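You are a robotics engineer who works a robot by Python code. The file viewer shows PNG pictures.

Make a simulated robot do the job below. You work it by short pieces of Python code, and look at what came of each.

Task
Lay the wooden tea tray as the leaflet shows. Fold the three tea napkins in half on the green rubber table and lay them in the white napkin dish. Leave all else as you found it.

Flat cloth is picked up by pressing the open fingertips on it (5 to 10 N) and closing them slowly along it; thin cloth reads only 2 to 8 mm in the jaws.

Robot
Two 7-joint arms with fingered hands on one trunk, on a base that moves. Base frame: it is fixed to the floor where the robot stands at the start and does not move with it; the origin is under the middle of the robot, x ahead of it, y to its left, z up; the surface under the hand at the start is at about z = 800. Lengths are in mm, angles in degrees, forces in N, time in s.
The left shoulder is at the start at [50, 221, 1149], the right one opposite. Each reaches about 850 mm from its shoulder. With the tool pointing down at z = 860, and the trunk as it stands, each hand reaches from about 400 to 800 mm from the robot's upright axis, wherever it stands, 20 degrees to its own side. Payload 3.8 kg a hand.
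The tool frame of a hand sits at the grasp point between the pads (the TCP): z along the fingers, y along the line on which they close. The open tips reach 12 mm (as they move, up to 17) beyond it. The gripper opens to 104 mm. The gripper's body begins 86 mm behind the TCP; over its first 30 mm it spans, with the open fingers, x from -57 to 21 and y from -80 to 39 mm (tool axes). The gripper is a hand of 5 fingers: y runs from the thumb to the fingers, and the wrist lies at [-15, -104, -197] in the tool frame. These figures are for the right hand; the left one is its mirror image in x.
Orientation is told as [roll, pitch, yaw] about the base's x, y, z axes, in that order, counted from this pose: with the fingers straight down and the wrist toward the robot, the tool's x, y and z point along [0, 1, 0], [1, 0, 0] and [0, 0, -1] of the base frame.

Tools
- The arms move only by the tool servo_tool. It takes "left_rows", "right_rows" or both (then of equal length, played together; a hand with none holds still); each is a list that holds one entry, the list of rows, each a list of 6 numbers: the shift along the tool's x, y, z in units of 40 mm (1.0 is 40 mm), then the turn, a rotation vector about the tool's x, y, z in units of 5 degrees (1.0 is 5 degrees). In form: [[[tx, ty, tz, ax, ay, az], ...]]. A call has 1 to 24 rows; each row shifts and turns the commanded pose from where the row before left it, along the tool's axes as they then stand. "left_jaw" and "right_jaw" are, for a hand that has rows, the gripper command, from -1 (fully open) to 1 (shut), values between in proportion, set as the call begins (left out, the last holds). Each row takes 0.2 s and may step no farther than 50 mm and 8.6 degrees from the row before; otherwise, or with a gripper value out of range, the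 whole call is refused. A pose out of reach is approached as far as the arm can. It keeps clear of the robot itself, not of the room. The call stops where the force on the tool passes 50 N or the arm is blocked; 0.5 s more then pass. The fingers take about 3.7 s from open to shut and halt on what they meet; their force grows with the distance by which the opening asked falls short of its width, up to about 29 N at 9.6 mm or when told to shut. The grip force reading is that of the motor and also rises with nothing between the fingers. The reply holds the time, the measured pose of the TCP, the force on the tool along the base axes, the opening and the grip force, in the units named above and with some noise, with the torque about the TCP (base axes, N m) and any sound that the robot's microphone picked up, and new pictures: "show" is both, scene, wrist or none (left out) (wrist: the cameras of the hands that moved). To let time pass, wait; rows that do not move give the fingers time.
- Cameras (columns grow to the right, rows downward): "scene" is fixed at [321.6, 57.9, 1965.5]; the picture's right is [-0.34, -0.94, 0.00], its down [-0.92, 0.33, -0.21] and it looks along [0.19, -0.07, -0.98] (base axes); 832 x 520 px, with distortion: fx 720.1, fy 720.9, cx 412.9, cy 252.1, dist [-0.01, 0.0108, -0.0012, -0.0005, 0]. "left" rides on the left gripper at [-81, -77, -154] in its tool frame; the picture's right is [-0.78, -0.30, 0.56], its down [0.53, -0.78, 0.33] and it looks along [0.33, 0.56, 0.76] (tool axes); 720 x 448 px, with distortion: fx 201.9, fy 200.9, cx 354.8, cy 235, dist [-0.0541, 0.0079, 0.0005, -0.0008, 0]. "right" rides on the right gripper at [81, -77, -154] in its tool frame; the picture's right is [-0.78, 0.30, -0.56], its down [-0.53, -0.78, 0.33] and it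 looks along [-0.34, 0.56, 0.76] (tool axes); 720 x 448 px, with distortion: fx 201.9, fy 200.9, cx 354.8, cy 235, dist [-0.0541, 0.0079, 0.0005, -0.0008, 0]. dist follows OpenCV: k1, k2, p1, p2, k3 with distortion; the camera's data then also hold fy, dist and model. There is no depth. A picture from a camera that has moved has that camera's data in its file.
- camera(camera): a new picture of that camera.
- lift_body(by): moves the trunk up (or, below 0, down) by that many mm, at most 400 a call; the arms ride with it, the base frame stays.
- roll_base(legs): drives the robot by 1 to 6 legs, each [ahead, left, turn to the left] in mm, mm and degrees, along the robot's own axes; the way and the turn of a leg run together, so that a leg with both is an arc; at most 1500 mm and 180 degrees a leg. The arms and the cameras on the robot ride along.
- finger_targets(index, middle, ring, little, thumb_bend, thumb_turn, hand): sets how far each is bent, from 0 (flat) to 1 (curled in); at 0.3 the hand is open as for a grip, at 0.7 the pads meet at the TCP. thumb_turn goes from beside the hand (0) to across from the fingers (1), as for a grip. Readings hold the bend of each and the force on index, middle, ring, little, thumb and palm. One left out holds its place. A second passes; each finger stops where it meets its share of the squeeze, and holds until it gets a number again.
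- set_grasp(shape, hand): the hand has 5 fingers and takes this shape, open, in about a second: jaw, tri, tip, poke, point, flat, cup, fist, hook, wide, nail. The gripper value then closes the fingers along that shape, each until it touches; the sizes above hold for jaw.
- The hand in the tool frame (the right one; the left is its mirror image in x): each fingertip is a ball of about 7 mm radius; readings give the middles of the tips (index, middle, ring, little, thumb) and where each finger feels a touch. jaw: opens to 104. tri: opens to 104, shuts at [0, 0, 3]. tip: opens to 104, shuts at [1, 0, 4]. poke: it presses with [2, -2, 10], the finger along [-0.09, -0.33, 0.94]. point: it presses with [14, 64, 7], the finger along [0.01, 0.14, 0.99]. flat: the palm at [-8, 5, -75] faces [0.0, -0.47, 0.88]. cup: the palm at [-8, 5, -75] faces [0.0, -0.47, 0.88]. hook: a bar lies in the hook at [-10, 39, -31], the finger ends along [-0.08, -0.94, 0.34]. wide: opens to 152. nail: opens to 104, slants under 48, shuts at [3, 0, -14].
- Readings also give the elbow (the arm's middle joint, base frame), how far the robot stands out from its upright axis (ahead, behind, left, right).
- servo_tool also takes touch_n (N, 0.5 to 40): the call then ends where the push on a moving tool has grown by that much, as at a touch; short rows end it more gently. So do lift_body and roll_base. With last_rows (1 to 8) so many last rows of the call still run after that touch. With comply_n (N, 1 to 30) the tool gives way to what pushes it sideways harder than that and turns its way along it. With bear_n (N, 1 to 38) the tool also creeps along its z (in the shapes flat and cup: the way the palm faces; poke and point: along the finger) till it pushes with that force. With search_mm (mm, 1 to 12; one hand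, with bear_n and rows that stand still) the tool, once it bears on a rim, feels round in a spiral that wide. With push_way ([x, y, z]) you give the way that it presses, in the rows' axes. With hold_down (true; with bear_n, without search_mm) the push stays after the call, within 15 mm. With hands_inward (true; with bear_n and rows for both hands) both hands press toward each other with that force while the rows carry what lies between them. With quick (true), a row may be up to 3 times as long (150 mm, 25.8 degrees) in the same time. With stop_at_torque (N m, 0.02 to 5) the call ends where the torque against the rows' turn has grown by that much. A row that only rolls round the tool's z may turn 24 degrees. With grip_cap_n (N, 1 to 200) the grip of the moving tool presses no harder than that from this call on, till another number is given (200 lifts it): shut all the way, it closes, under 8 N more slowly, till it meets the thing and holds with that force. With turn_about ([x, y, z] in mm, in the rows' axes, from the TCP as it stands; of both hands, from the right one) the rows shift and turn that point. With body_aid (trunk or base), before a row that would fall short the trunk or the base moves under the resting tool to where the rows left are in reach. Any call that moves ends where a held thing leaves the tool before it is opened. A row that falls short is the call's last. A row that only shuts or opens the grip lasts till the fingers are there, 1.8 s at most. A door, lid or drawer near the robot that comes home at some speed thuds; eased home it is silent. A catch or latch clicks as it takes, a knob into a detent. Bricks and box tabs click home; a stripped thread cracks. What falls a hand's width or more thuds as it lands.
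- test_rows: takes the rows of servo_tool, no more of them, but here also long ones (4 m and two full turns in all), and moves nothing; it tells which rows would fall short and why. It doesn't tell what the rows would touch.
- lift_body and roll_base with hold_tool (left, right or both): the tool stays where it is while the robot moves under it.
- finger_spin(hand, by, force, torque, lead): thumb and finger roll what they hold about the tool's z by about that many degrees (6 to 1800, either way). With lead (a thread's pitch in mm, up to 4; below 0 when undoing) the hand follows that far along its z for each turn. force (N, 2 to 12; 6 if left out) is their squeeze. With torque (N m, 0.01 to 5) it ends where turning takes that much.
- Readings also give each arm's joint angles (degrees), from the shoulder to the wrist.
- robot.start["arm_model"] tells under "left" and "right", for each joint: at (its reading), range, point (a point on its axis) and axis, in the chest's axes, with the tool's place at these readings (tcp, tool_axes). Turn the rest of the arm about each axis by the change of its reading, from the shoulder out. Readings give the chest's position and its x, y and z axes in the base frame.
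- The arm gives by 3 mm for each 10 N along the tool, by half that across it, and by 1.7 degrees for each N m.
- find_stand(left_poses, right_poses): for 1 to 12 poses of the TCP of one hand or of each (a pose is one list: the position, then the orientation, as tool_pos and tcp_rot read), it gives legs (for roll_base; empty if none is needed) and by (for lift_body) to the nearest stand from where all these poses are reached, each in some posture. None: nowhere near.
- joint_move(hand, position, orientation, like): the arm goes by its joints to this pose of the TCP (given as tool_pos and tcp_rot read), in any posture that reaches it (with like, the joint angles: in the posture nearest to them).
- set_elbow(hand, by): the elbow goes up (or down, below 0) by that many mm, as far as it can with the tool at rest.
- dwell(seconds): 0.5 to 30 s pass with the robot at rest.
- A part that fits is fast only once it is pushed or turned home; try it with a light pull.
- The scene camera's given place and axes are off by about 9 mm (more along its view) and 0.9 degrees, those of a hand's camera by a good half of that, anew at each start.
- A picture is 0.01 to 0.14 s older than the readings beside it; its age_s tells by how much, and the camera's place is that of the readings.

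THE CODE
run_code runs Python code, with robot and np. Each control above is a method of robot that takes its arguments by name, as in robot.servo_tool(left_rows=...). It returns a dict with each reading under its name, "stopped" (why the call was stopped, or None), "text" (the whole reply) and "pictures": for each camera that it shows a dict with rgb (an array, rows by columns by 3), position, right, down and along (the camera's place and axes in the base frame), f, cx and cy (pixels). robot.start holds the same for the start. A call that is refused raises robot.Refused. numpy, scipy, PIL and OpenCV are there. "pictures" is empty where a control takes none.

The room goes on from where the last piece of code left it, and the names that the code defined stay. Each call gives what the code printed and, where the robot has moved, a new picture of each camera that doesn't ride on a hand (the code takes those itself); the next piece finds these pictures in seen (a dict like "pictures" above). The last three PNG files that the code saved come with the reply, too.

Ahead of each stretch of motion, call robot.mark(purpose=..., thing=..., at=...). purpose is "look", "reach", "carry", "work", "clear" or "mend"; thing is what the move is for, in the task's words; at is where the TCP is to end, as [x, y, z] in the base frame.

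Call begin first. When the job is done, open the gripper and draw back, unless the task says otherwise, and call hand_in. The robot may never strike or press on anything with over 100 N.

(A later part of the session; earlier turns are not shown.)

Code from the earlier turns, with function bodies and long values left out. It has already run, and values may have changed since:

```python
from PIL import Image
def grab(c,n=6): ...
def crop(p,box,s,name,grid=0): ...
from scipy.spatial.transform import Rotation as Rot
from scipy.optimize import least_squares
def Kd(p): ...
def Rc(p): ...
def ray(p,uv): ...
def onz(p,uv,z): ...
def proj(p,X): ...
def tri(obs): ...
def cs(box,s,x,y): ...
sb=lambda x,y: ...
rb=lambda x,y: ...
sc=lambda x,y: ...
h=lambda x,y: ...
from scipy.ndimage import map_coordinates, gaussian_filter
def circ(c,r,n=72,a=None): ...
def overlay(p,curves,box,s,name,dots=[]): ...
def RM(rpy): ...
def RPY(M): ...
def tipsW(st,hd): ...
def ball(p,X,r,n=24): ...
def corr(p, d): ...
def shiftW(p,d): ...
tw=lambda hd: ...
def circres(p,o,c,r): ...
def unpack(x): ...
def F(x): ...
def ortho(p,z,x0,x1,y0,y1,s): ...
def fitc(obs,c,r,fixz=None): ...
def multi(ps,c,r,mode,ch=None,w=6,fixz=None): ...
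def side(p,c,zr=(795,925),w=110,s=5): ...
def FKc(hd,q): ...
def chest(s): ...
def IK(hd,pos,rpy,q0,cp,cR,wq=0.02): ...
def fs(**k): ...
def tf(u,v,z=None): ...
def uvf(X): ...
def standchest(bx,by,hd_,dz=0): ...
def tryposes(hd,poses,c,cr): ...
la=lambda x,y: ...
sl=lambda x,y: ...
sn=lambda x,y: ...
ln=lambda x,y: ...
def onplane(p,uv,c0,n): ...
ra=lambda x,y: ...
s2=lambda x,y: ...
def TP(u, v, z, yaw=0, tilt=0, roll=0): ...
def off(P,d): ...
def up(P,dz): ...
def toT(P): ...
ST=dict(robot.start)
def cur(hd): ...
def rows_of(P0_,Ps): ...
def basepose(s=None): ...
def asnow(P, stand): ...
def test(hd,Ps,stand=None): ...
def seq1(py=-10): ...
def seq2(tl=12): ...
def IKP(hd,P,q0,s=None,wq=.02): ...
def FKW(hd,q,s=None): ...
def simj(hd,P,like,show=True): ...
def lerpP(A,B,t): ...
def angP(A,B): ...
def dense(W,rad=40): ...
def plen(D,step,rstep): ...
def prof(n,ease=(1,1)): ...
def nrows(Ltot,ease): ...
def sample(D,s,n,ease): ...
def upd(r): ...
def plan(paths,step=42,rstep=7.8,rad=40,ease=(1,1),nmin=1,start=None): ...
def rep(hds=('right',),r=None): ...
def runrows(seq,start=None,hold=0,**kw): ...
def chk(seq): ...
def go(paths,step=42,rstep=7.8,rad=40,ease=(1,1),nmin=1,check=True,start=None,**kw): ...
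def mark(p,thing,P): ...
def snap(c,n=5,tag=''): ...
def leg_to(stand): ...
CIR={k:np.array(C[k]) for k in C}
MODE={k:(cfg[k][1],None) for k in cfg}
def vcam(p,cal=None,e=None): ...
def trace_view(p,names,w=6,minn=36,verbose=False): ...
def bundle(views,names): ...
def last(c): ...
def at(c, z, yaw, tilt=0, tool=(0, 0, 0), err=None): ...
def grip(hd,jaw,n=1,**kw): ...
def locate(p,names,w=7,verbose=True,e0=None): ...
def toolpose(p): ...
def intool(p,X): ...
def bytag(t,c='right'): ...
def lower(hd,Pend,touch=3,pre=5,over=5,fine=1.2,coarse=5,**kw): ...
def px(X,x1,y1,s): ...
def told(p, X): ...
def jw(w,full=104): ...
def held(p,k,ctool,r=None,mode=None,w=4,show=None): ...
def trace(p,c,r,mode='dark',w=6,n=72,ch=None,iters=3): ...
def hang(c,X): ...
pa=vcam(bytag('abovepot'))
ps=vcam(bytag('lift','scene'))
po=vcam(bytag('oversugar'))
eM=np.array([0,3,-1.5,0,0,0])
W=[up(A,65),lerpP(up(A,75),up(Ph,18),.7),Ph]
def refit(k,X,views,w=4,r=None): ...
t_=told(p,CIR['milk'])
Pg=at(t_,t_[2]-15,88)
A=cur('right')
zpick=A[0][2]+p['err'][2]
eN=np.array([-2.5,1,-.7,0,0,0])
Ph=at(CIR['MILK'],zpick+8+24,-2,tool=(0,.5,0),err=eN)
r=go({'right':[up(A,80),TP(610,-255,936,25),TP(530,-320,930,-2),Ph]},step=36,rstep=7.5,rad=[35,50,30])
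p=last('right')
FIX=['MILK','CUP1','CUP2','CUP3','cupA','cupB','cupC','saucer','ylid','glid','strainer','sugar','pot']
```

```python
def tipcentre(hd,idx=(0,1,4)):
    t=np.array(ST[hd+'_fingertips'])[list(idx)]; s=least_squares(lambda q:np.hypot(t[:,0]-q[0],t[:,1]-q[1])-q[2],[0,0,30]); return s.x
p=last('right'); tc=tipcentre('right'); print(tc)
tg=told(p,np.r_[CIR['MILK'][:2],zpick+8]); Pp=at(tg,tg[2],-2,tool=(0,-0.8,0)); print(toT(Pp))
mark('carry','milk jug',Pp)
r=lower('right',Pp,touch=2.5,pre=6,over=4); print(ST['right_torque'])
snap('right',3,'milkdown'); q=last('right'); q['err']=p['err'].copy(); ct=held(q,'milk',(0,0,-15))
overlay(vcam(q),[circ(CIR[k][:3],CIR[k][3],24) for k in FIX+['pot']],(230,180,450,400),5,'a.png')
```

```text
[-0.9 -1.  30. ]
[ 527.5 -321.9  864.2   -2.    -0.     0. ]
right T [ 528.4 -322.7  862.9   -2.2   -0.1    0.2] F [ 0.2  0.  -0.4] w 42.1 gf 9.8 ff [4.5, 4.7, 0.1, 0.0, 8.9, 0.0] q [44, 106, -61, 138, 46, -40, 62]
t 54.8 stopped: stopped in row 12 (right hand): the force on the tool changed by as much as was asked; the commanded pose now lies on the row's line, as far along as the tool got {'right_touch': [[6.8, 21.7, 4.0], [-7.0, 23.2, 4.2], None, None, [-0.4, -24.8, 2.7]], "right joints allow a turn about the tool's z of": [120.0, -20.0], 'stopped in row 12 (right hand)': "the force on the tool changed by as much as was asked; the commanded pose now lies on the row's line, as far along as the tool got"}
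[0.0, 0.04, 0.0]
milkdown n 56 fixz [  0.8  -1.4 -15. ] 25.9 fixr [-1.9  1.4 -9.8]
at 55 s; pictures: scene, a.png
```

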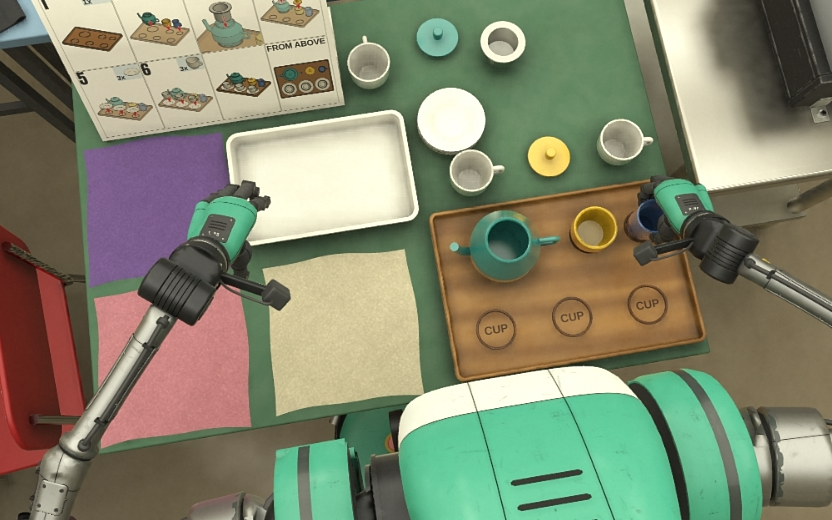

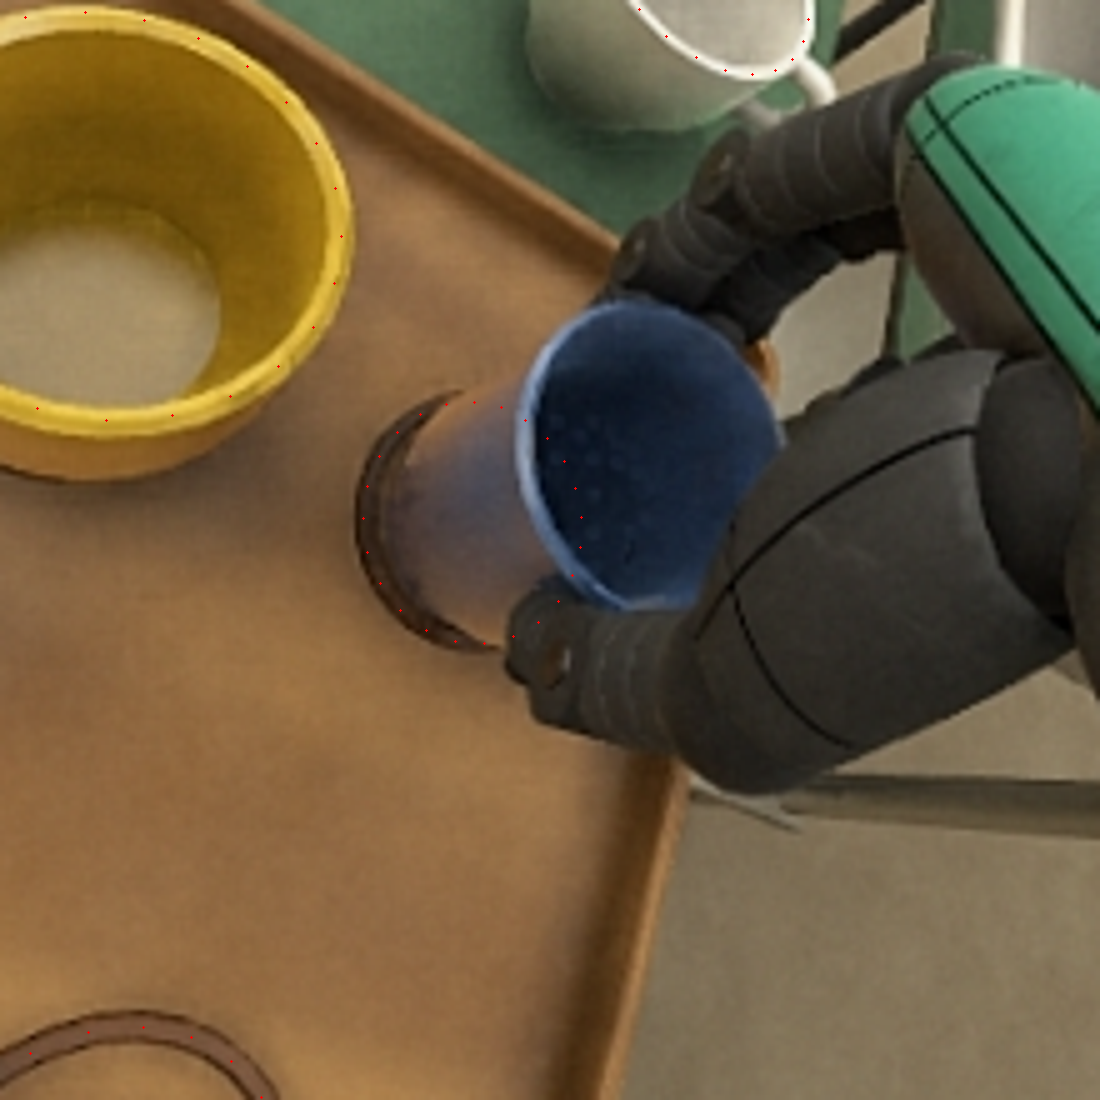

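```python
A=cur('right')
eS=np.array([.5,3,-1.3,0,0,0])
Ph=at(CIR['strainer'],890,25,err=eS)
W=[up(A,58),lerpP(up(A,68),up(Ph,25),.78),Ph]
print(test('right',W+[up(Ph,-38),up(Ph,40),TP(640,-105,970,35),TP(523,-81,968,40),TP(523,-81,900,40),TP(523,-81,940,40)]).split('\n')[0])
mark('clear','milk jug',up(A,58))
r=grip('right',jw(70))
mark('reach','strainer',Ph)
r=go({'right':W},rad=26,right_jaw=jw(97))
snap('right',5,'overstr'); p=last('right'); snap('scene',4,'overstr')
CIR['milk0']=CIR['milk'].copy()
FIX=['cupA','cupB','cupC','saucer','ylid','glid','strainer']
e=locate(p,FIX,e0=eS,w=5)
overlay(vcam(p),[circ(CIR[k][:3],CIR[k][3]) for k in FIX],(0,0,720,448),2.2,'a.png',list(p['ob'].values()))
CIR['milk']=refit('milk',np.r_[CIR['MILK'][:2],877.5],[last('scene')]); print(CIR['MILK'])
```

```text
every row is in reach
right T [ 528.5 -322.7  862.6   -2.2   -0.     0.2] F [0.3 0.  0.3] w 70.6 gf 0.0 ff [0.1, 0.0, 0.1, 0.0, 0.0, 0.0] q [44, 106, -61, 138, 46, -40, 62]
t 56.5 stopped: None {'left_mean force': [0.12, 0.1, 0.1], 'right_mean force': [0.25, -0.03, 0.21], "right joints allow a turn about the tool's z of": [120.0, -20.0]}
 tips [[8.2, 41.8, 4.0], [-8.5, 41.5, 3.4], [-25.0, -7.2, -54.7], [-37.2, -7.8, -62.8], [-0.1, -44.1, 2.6]]
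right T [ 873.6 -149.   891.7   25.    -0.1   -0.1] F [ 0.1 -0.1  0.1] w 97.1 gf 0.0 ff [0.1, 0.0, 0.0, 0.0, 0.0, 0.1] q [78, 20, -52, 45, 60, -60, -10]
t 59.7 stopped: None {"right joints allow a turn about the tool's z of": [70.0, -20.0]}
err [0.4, 4.31, -0.68, -0.09, 0.03, 0.25] {'cupC': (70, 0.32), 'saucer': (61, 0.24), 'glid': (72, 0.13), 'strainer': (63, 0.21)}
  scene 34 [ 462.9 -408.5  877.5] 26.3
milk [ 462.9 -408.6  877.5   26.2] [ 527.4 -321.1] 0.37
[ 460.9 -408.8  808.8   26.1]
at 60 s; pictures: scene, a.png
```

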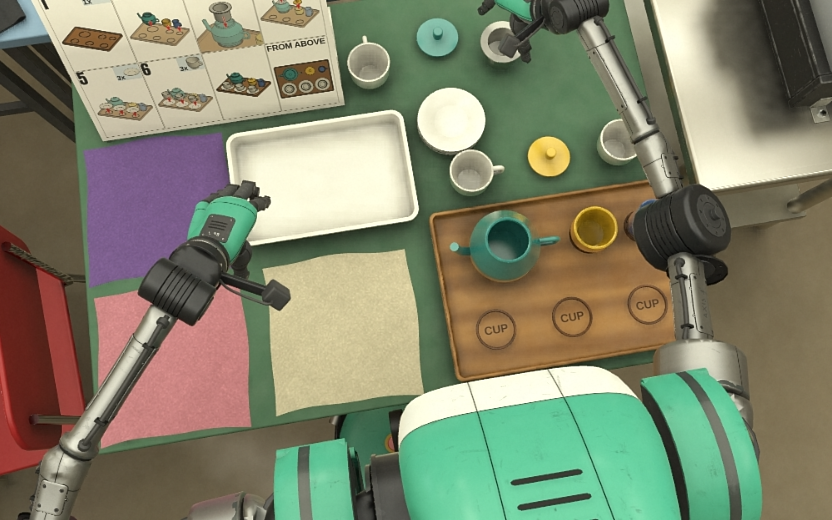

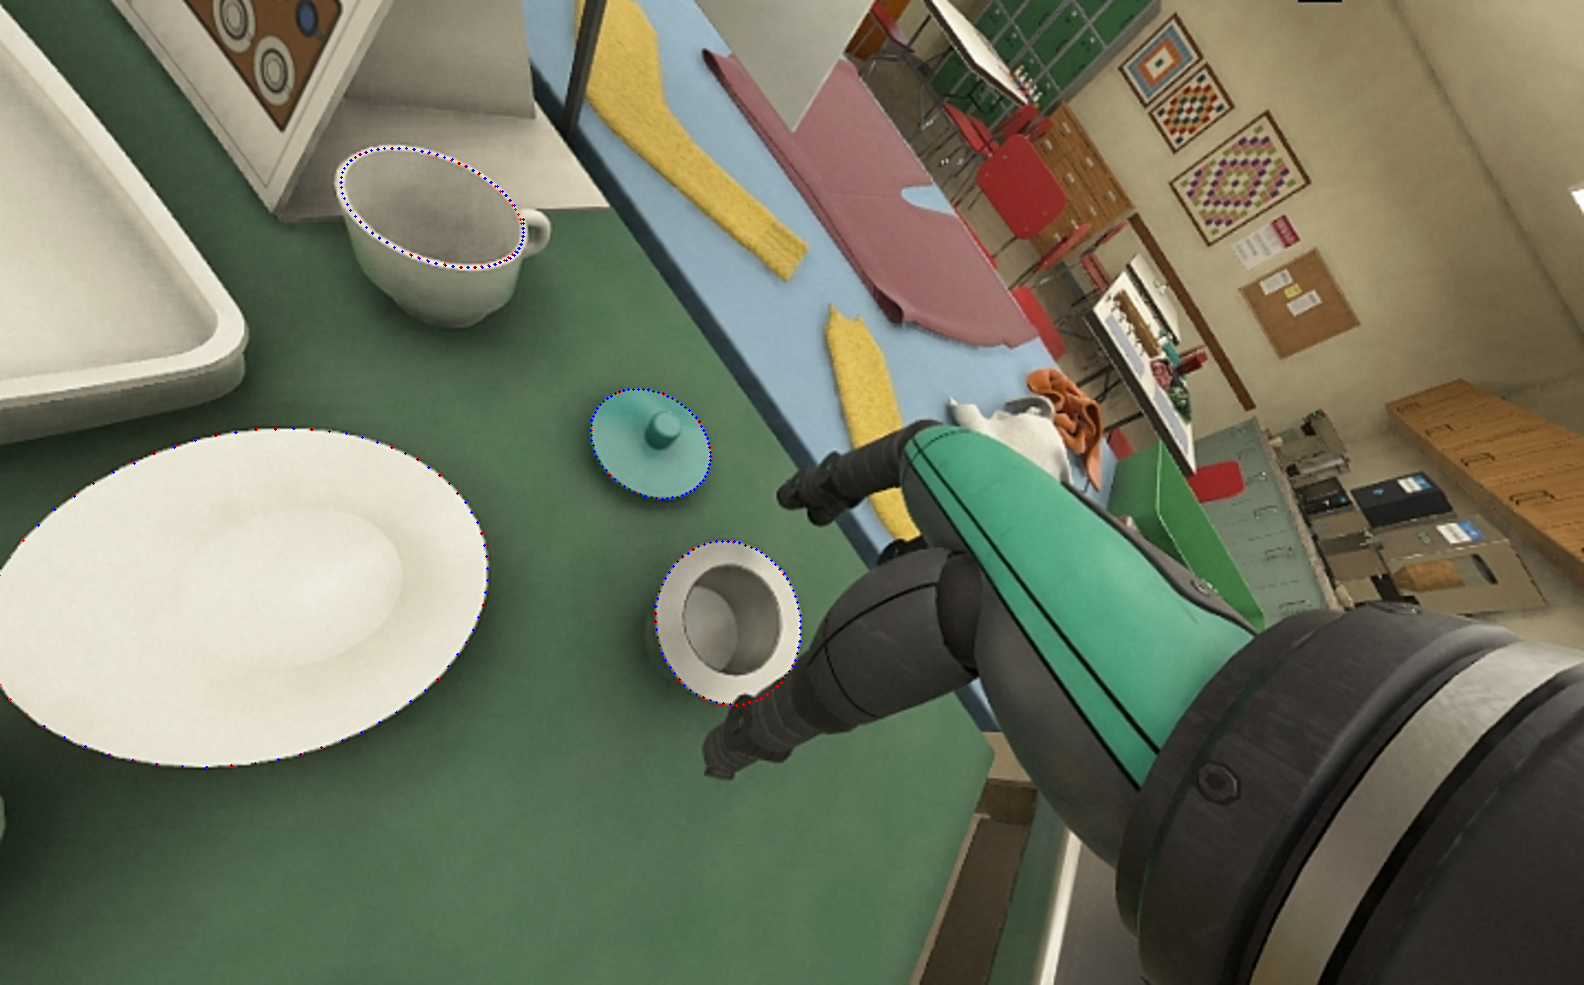

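```python
p=last('right'); t_=told(p,CIR['strainer'])
Pg=at(t_,t_[2]+0.0,25); print(toT(Pg))
mark('reach','strainer',Pg)
r=go({'right':[Pg]},step=20)
r=grip('right',1,n=2,grip_cap_n=9); print(r.get('right_touch'),tipcentre('right'))
snap('right',3,'strheld'); last('right')['err']=p['err'].copy(); held(last('right'),'strainer',(0,0,0),show=(240,180,460,400))
```

```text
[ 874.5 -150.2  852.1   25.    -0.     0. ]
right T [ 875.7 -149.5  851.7   25.    -0.1   -0.1] F [0.2 0.  0.1] w 97.1 gf 0.0 ff [0.1, 0.0, 0.0, 0.0, 0.0, 0.1] q [75, 18, -51, 40, 60, -56, -13]
t 61.0 stopped: None {"right joints allow a turn about the tool's z of": [70.0, -10.0]}
right T [ 875.9 -149.4  850.9   24.9    0.2    0.3] F [0.3 0.1 0. ] w 61.3 gf 9.2 ff [4.0, 4.3, 0.0, 0.1, 8.3, 0.1] q [75, 18, -51, 40, 60, -56, -13]
t 63.1 stopped: None {'left_mean force': [0.38, 0.12, 0.03], 'right_mean force': [0.31, 0.0, 0.13], 'right_touch': [[7.1, 37.1, -9.5], [-8.2, 33.6, 4.1], None, None, [-1.0, -33.6, 1.8]], "right joints allow a turn about the tool's z of": [70.0, -10.0]}
 tips [[9.4, 36.6, 3.8], [-9.4, 38.0, 4.2], [-25.7, -7.4, -60.8], [-35.8, -6.6, -67.2], [0.1, -38.1, 3.0]]
[[7.1, 37.1, -9.5], [-8.2, 33.6, 4.1], None, None, [-1.0, -33.6, 1.8]] [-2.8  0.2 38.4]
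strheld n 42 fixz [ 0.3 -2.  -0. ] 37.9 fixr [-1.2 -0.1  3.5]
at 63 s; pictures: scene, a.png
```

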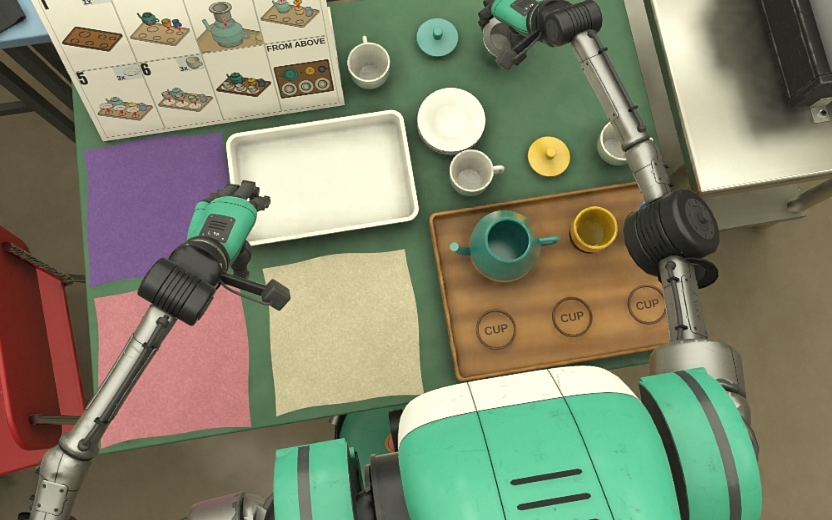

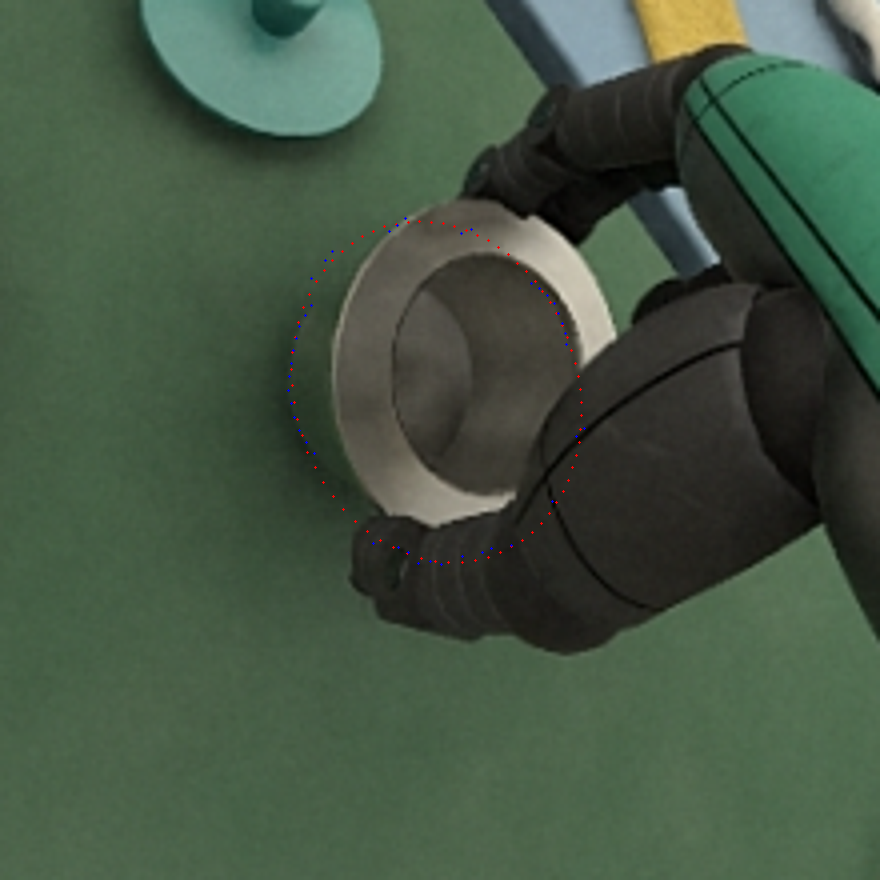

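```python
def circ3(c,n,r,a):
    n=np.array(n,float); n/=np.linalg.norm(n); u=np.cross(n,[0,1,0.1]); u/=np.linalg.norm(u); v=np.cross(n,u)
    return c+r*(np.outer(np.cos(a),u)+np.outer(np.sin(a),v))
def res3(q,o,c,n,r):
    a=np.linspace(0,2*np.pi,721); uv=proj(q,circ3(c,n,r,a)); d=np.linalg.norm(o[:,None]-uv[None,:-1],axis=2); i=d.argmin(1)
    t=uv[i+1]-uv[i]; t/=np.linalg.norm(t,axis=1)[:,None]; e=o-uv[i]; return e[:,0]*t[:,1]-e[:,1]*t[:,0]
def pose_fit(p,sets,c0):
    q=vcam(p); P=toolpose(p)
    def f(x):
        n=np.array([x[3],x[4],1.]); n/=np.linalg.norm(n)
        return np.concatenate([res3(q,o,P[0]+P[1]@(x[:3]+dz*n),P[1]@n,r) for o,r,dz in sets]+[x[3:5]*.5])
    s=least_squares(f,np.r_[c0,0,0],loss='soft_l1',f_scale=.4,x_scale=[1,1,1,.02,.02]); x=s.x
    print('centre',x[:3],'tilt deg (axis toward x,y)',np.degrees(x[3:5]),'rms',round(float(np.std(s.fun)),2)); return x
def snapedge(p,ptsl,sign=0,w=3):
    # refine hand-picked outline points along local normals
    g=gaussian_filter(p['rgb'].astype(float).mean(2),.5); P=np.array(ptsl); c=P.mean(0); out=[]
    for u in P:
        d=(u-c)/np.linalg.norm(u-c); s=np.arange(-w,w,.1); uv=u+s[:,None]*d; v=np.gradient(map_coordinates(g,[uv[:,1],uv[:,0]],order=3,prefilter=False)); v=abs(v) if sign==0 else sign*v; out.append(uv[v.argmax()])
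    return np.array(out)
p=last('right'); k4=lambda x,y:cs((240,180),4,x,y)
outer=[k4(*u) for u in [(470,199),(430,208),(400,226),(370,260),(348,300),(335,345),(333,390),(340,435),(358,478),(380,508),(565,238),(590,272),(608,310)]]
inner=[k4(*u) for u in [(490,253),(460,257),(430,275),(408,305),(395,340),(392,380),(398,420),(415,455),(440,480),(470,492),(500,493),(525,265),(550,290),(570,325),(580,355)]]
outer=snapedge(p,outer,w=1.2); inner=snapedge(p,inner,w=1.2)
x=pose_fit(p,[(outer,38.7,0),(inner,25.7,0)],[0,0,-10])
snap('left',6,'strheld'); pl=last('left'); pl['err']=bytag('oversugar','left')['err'].copy()
Image.fromarray(np.hstack([side(vcam(v),CIR['strainer'],zr=(780,910),w=55,s=6) for v in (pl,bytag('stand1','left'),bytag('milkover'))])).save('a.png')
```

```text
centre [-3.9  0.3 -9.7] tilt deg (axis toward x,y) [3.7 8.1] rms 0.44
at 63 s; pictures: a.png
```

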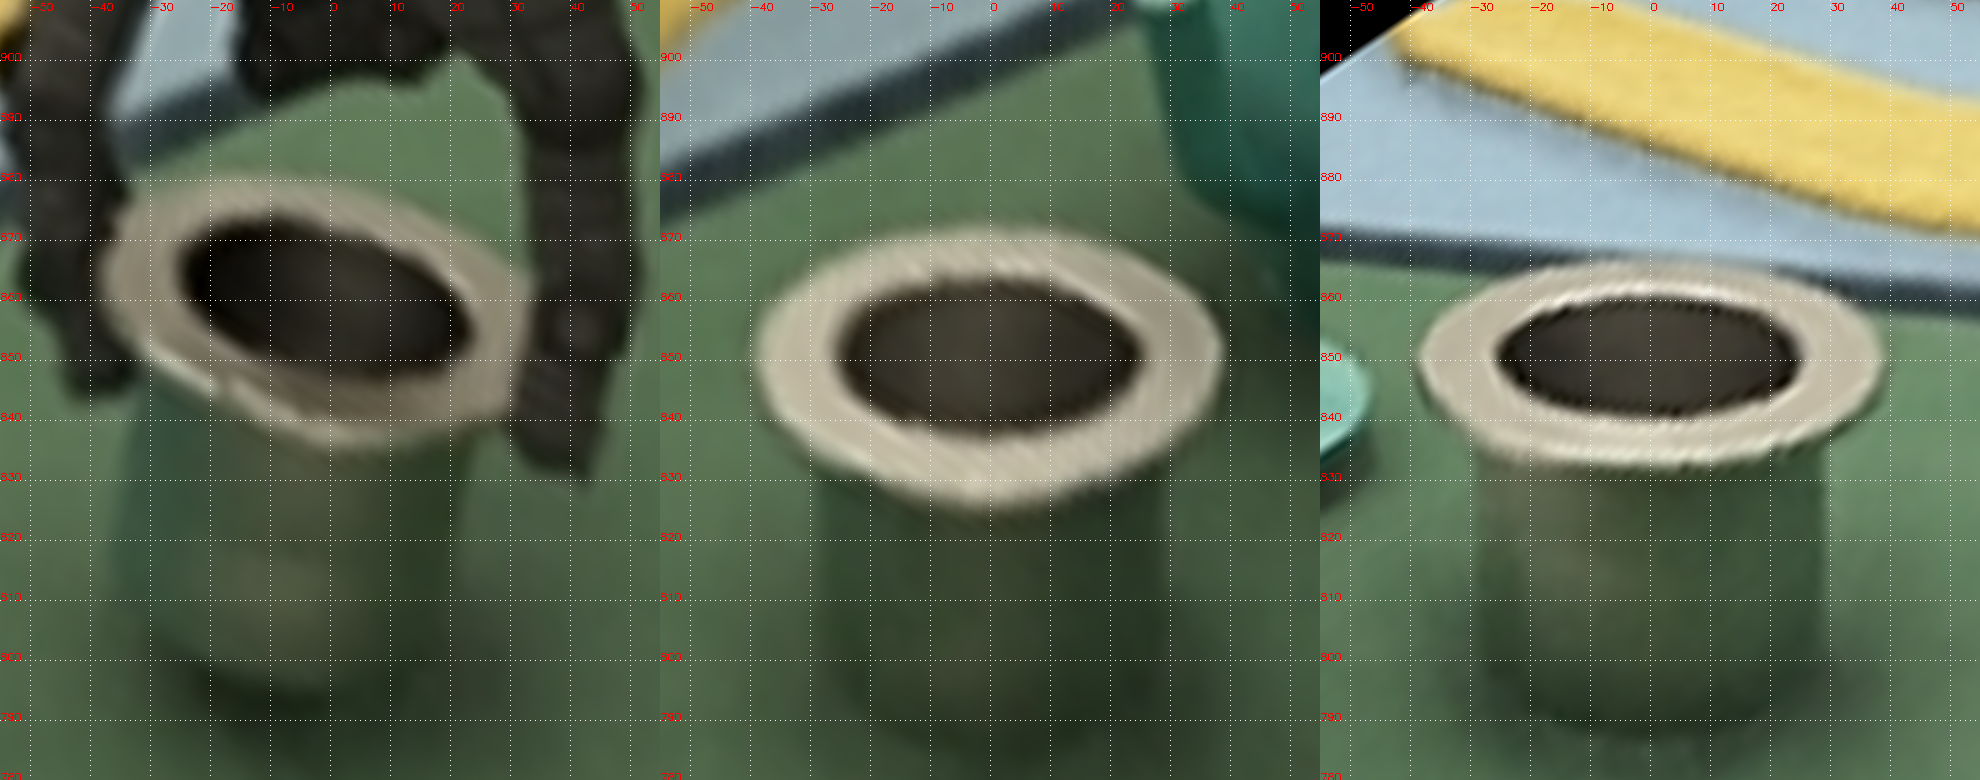

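```python
def upright(x,X,yaw):
    n=np.array([x[3],x[4],1.]); n/=np.linalg.norm(n); ax=np.cross(n,[0,0,1.]); Rcorr=Rot.from_rotvec(ax/max(np.linalg.norm(ax),1e-9)*np.arccos(n[2])).as_matrix()
    M=TP(0,0,0,yaw)[1]@Rcorr; return (np.array(X)-M@x[:3],M)
xs=x.copy(); A=cur('right')
eN=np.array([-2.5,.7,-.5])
Ph=upright(xs,np.r_[CIR['pot'][:2],898+52+14]-eN,35); print(toT(Ph))
W=[up(A,70),lerpP(up(A,110),up(Ph,12),.85),Ph]
mark('carry','strainer',Ph)
r=go({'right':W},step=36,rad=[35,40]); print(ST['right_fingertips'],r.get('right_touch'))
snap('right',5,'strover'); p=last('right'); snap('left',5,'strover'); last('left')['err']=pl['err'].copy()
FIX=['CUP1','CUP2','CUP3','cupA','cupB','cupC','saucer','ylid','glid','sugar','milk','pot']
e=locate(p,FIX,e0=np.r_[eN,0,0,0],w=5)
P=toolpose(p); a=np.linspace(0,2*np.pi,60); n=np.array([xs[3],xs[4],1.]); n/=np.linalg.norm(n)
overlay(vcam(p),[circ(CIR[k][:3],CIR[k][3]) for k in FIX]+[circ3(P[0]+P[1]@xs[:3],P[1]@n,r_,a) for r_ in(38.7,25.7)],(200,150,480,430),4,'a.png',list(p['ob'].values()))
Image.fromarray(side(vcam(last('left')),CIR['pot'],zr=(840,990),w=70,s=6)).save('b.png')
```

```text
[520.8 -79.4 954.7  34.7  -8.1  -3.7]
right T [519.7 -80.4 955.1  34.9  -7.9  -4. ] F [ 0.3  0.  -0.5] w 60.6 gf 8.7 ff [4.6, 4.3, 0.1, 0.0, 8.8, 0.1] q [63, 53, -52, 139, 61, -90, 37]
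t 66.4 stopped: None {'right_touch': [[8.3, 38.3, -9.1], [-7.9, 32.6, 3.3], None, None, [-0.3, -33.3, 1.6]], "right joints allow a turn about the tool's z of": [150.0, -210.0]}
[[9.4, 36.6, 3.8], [-9.2, 38.3, 2.4], [-25.2, -3.6, -65.6], [-37.5, -5.4, -70.1], [1.7, -39.6, 3.3]] [[8.3, 38.3, -9.1], [-7.9, 32.6, 3.3], None, None, [-0.3, -33.3, 1.6]]
err [-2.01, 0.62, 0.38, 0.12, 0.01, 0.2] {'CUP1': (72, 0.23), 'CUP2': (72, 0.2), 'cupA': (27, 0.27), 'cupB': (71, 0.26), 'cupC': (53, 0.36), 'saucer': (49, 0.24), 'ylid': (25, 0.78), 'glid': (34, 0.55), 'sugar': (72, 0.51), 'milk': (46, 0.98)}
at 66 s; pictures: scene, a.png, b.png
```

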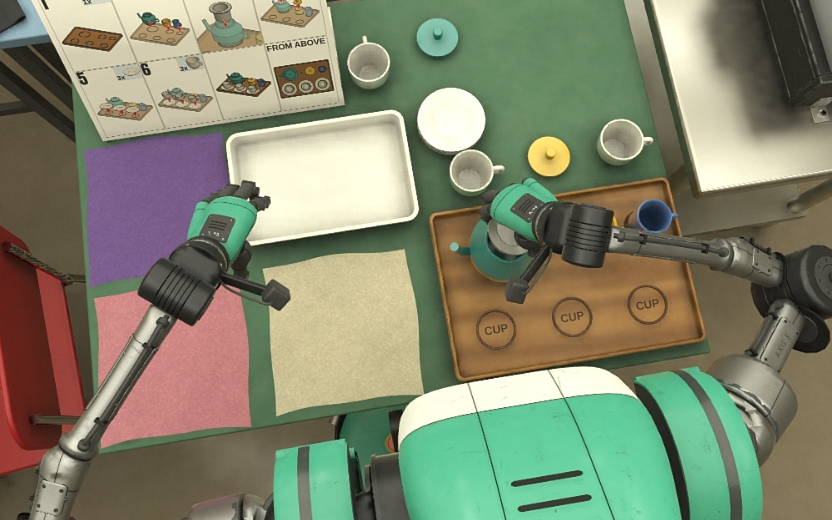

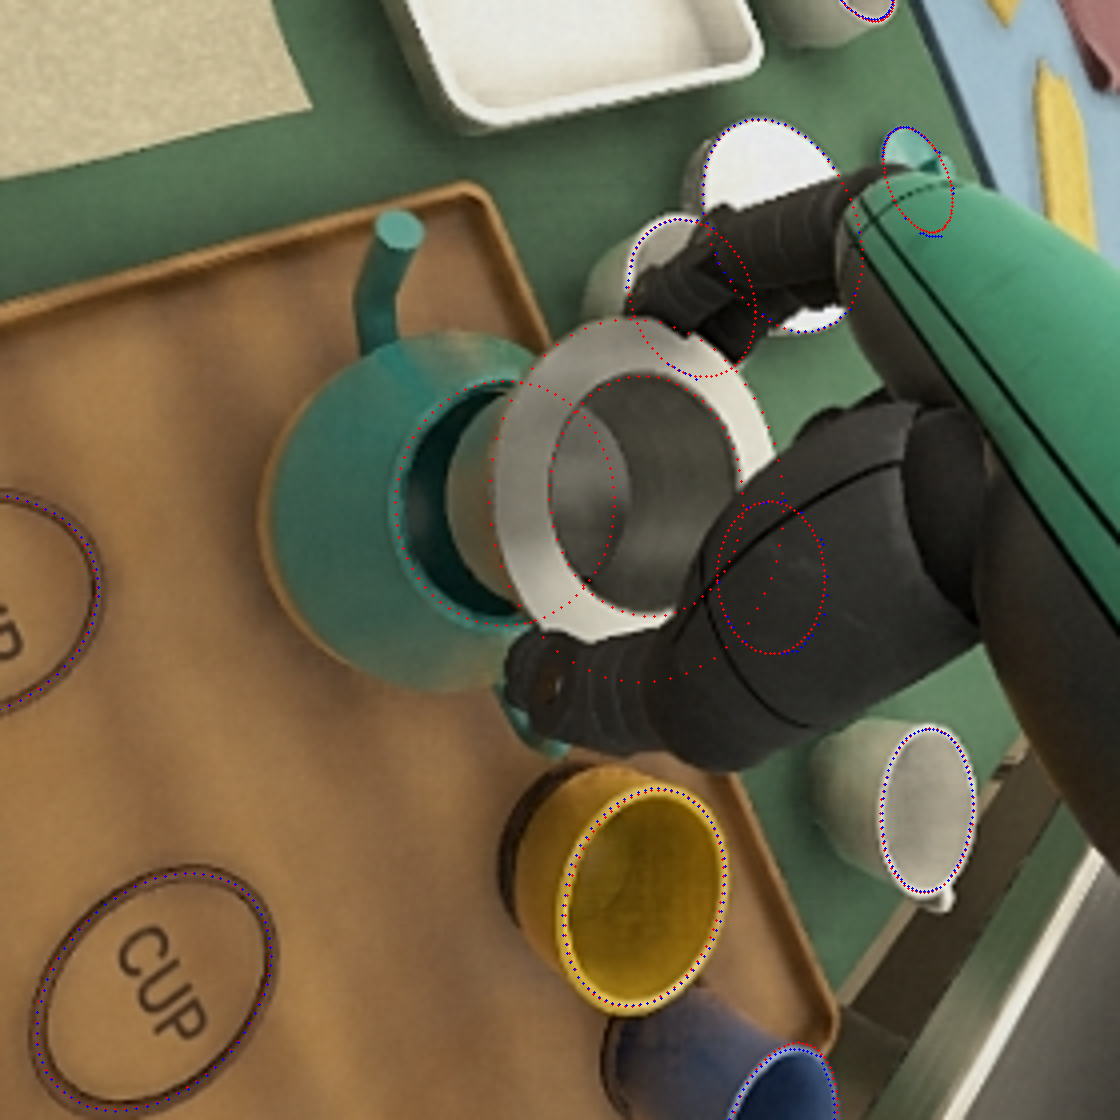

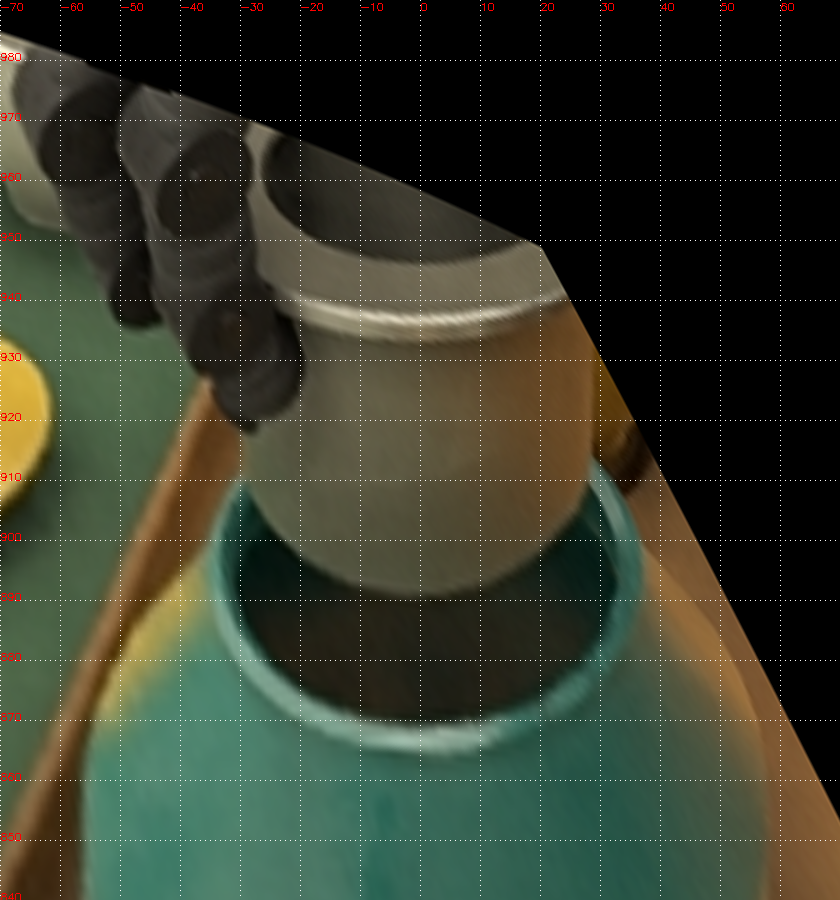

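```python
p=last('right')
Pp=upright(xs,told(p,np.r_[CIR['pot'][:2],924]),35); Pp=(Pp[0]+[-.4,0,0],Pp[1]); print(toT(Pp))
mark('carry','strainer',Pp)
r=lower('right',Pp,touch=2,pre=4,over=8,fine=1.3,coarse=4.5); print(ST['right_torque'],r.get('right_touch'))
snap('left',5,'strdown'); last('left')['err']=pl['err'].copy()
Image.fromarray(side(vcam(last('left')),CIR['pot'],zr=(840,990),w=70,s=6)).save('b.png')
```

```text
[519.9 -79.6 913.8  34.7  -8.1  -3.7]
right T [520.  -78.6 927.9  34.4  -8.   -3.9] F [0.5 0.3 0. ] w 53.0 gf 8.7 ff [4.7, 6.1, 0.0, 0.1, 10.4, 0.0] q [60, 54, -55, 138, 56, -87, 37]
t 68.6 stopped: stopped in row 9 (right hand): the force on the tool changed by as much as was asked; the commanded pose now lies on the row's line, as far along as the tool got {'right_touch': [[8.2, 34.9, -13.3], [-8.2, 34.4, -1.2], None, None, [0.2, -34.1, -17.1]], "right joints allow a turn about the tool's z of": [120.0, -210.0], 'stopped in row 9 (right hand)': "the force on the tool changed by as much as was asked; the commanded pose now lies on the row's line, as far along as the tool got"}
[0.01, 0.04, 0.03] [[8.2, 34.9, -13.3], [-8.2, 34.4, -1.2], None, None, [0.2, -34.1, -17.1]]
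at 69 s; pictures: scene, b.png
```

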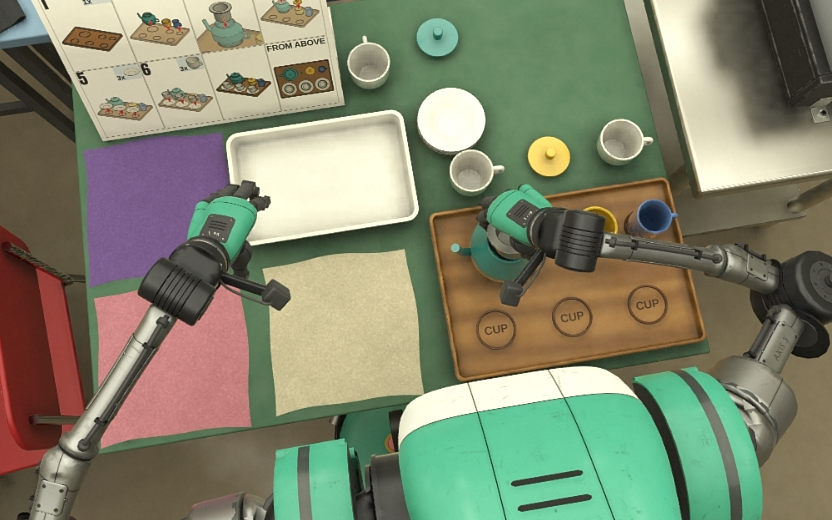

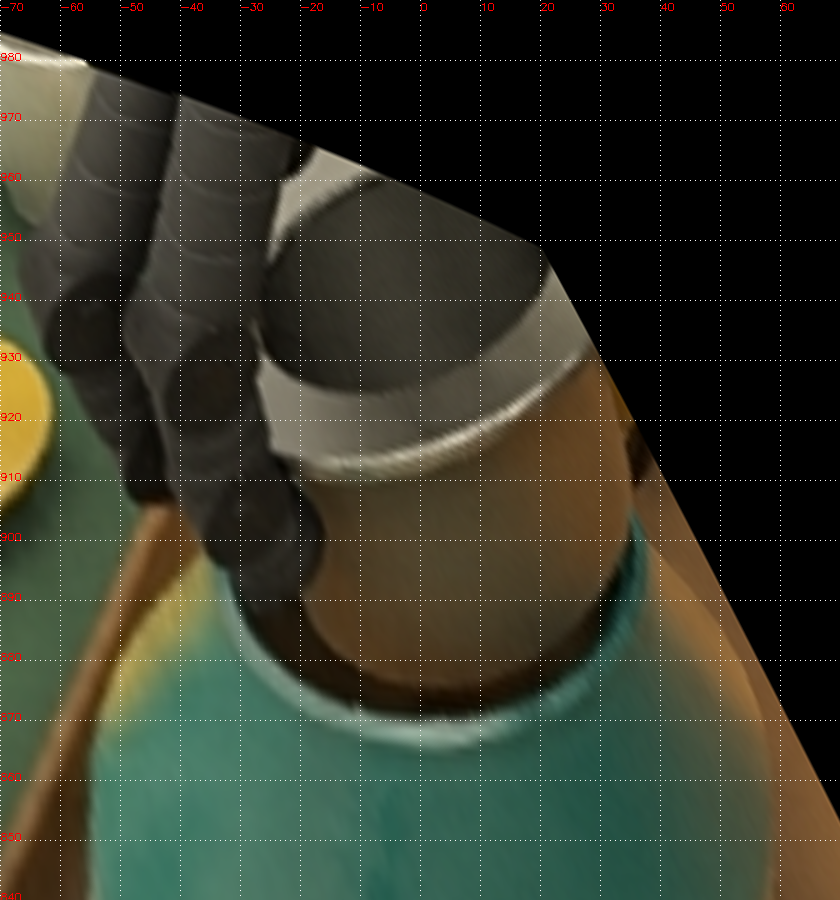

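```python
print(ST['right_fingertips'])
e0=bytag('strover')['err'].copy()
snap('right',6,'strdown'); p=last('right'); e=locate(p,['CUP1','CUP2','cupB','cupC','saucer','sugar'],e0=e0,w=4)
crop(p,(260,190,440,370),6,'a.png',20)
crop(last('left'),(570,0,720,120),7,'b.png',20)
crop(bytag('strover'),(260,190,440,370),6,'c.png',20)
```

```text
[[8.5, 33.0, 4.1], [-8.5, 34.0, 2.6], [-25.2, -3.6, -65.6], [-37.5, -5.4, -70.1], [1.0, -34.2, 3.0]]
err [-2.44, 0.48, 0.07, 0.14, -0.04, 0.13] {'CUP1': (72, 0.2), 'CUP2': (60, 0.18), 'cupB': (71, 0.28), 'cupC': (51, 0.26), 'saucer': (41, 0.26), 'sugar': (72, 0.71)}
at 69 s; pictures: a.png, b.png, c.png
```

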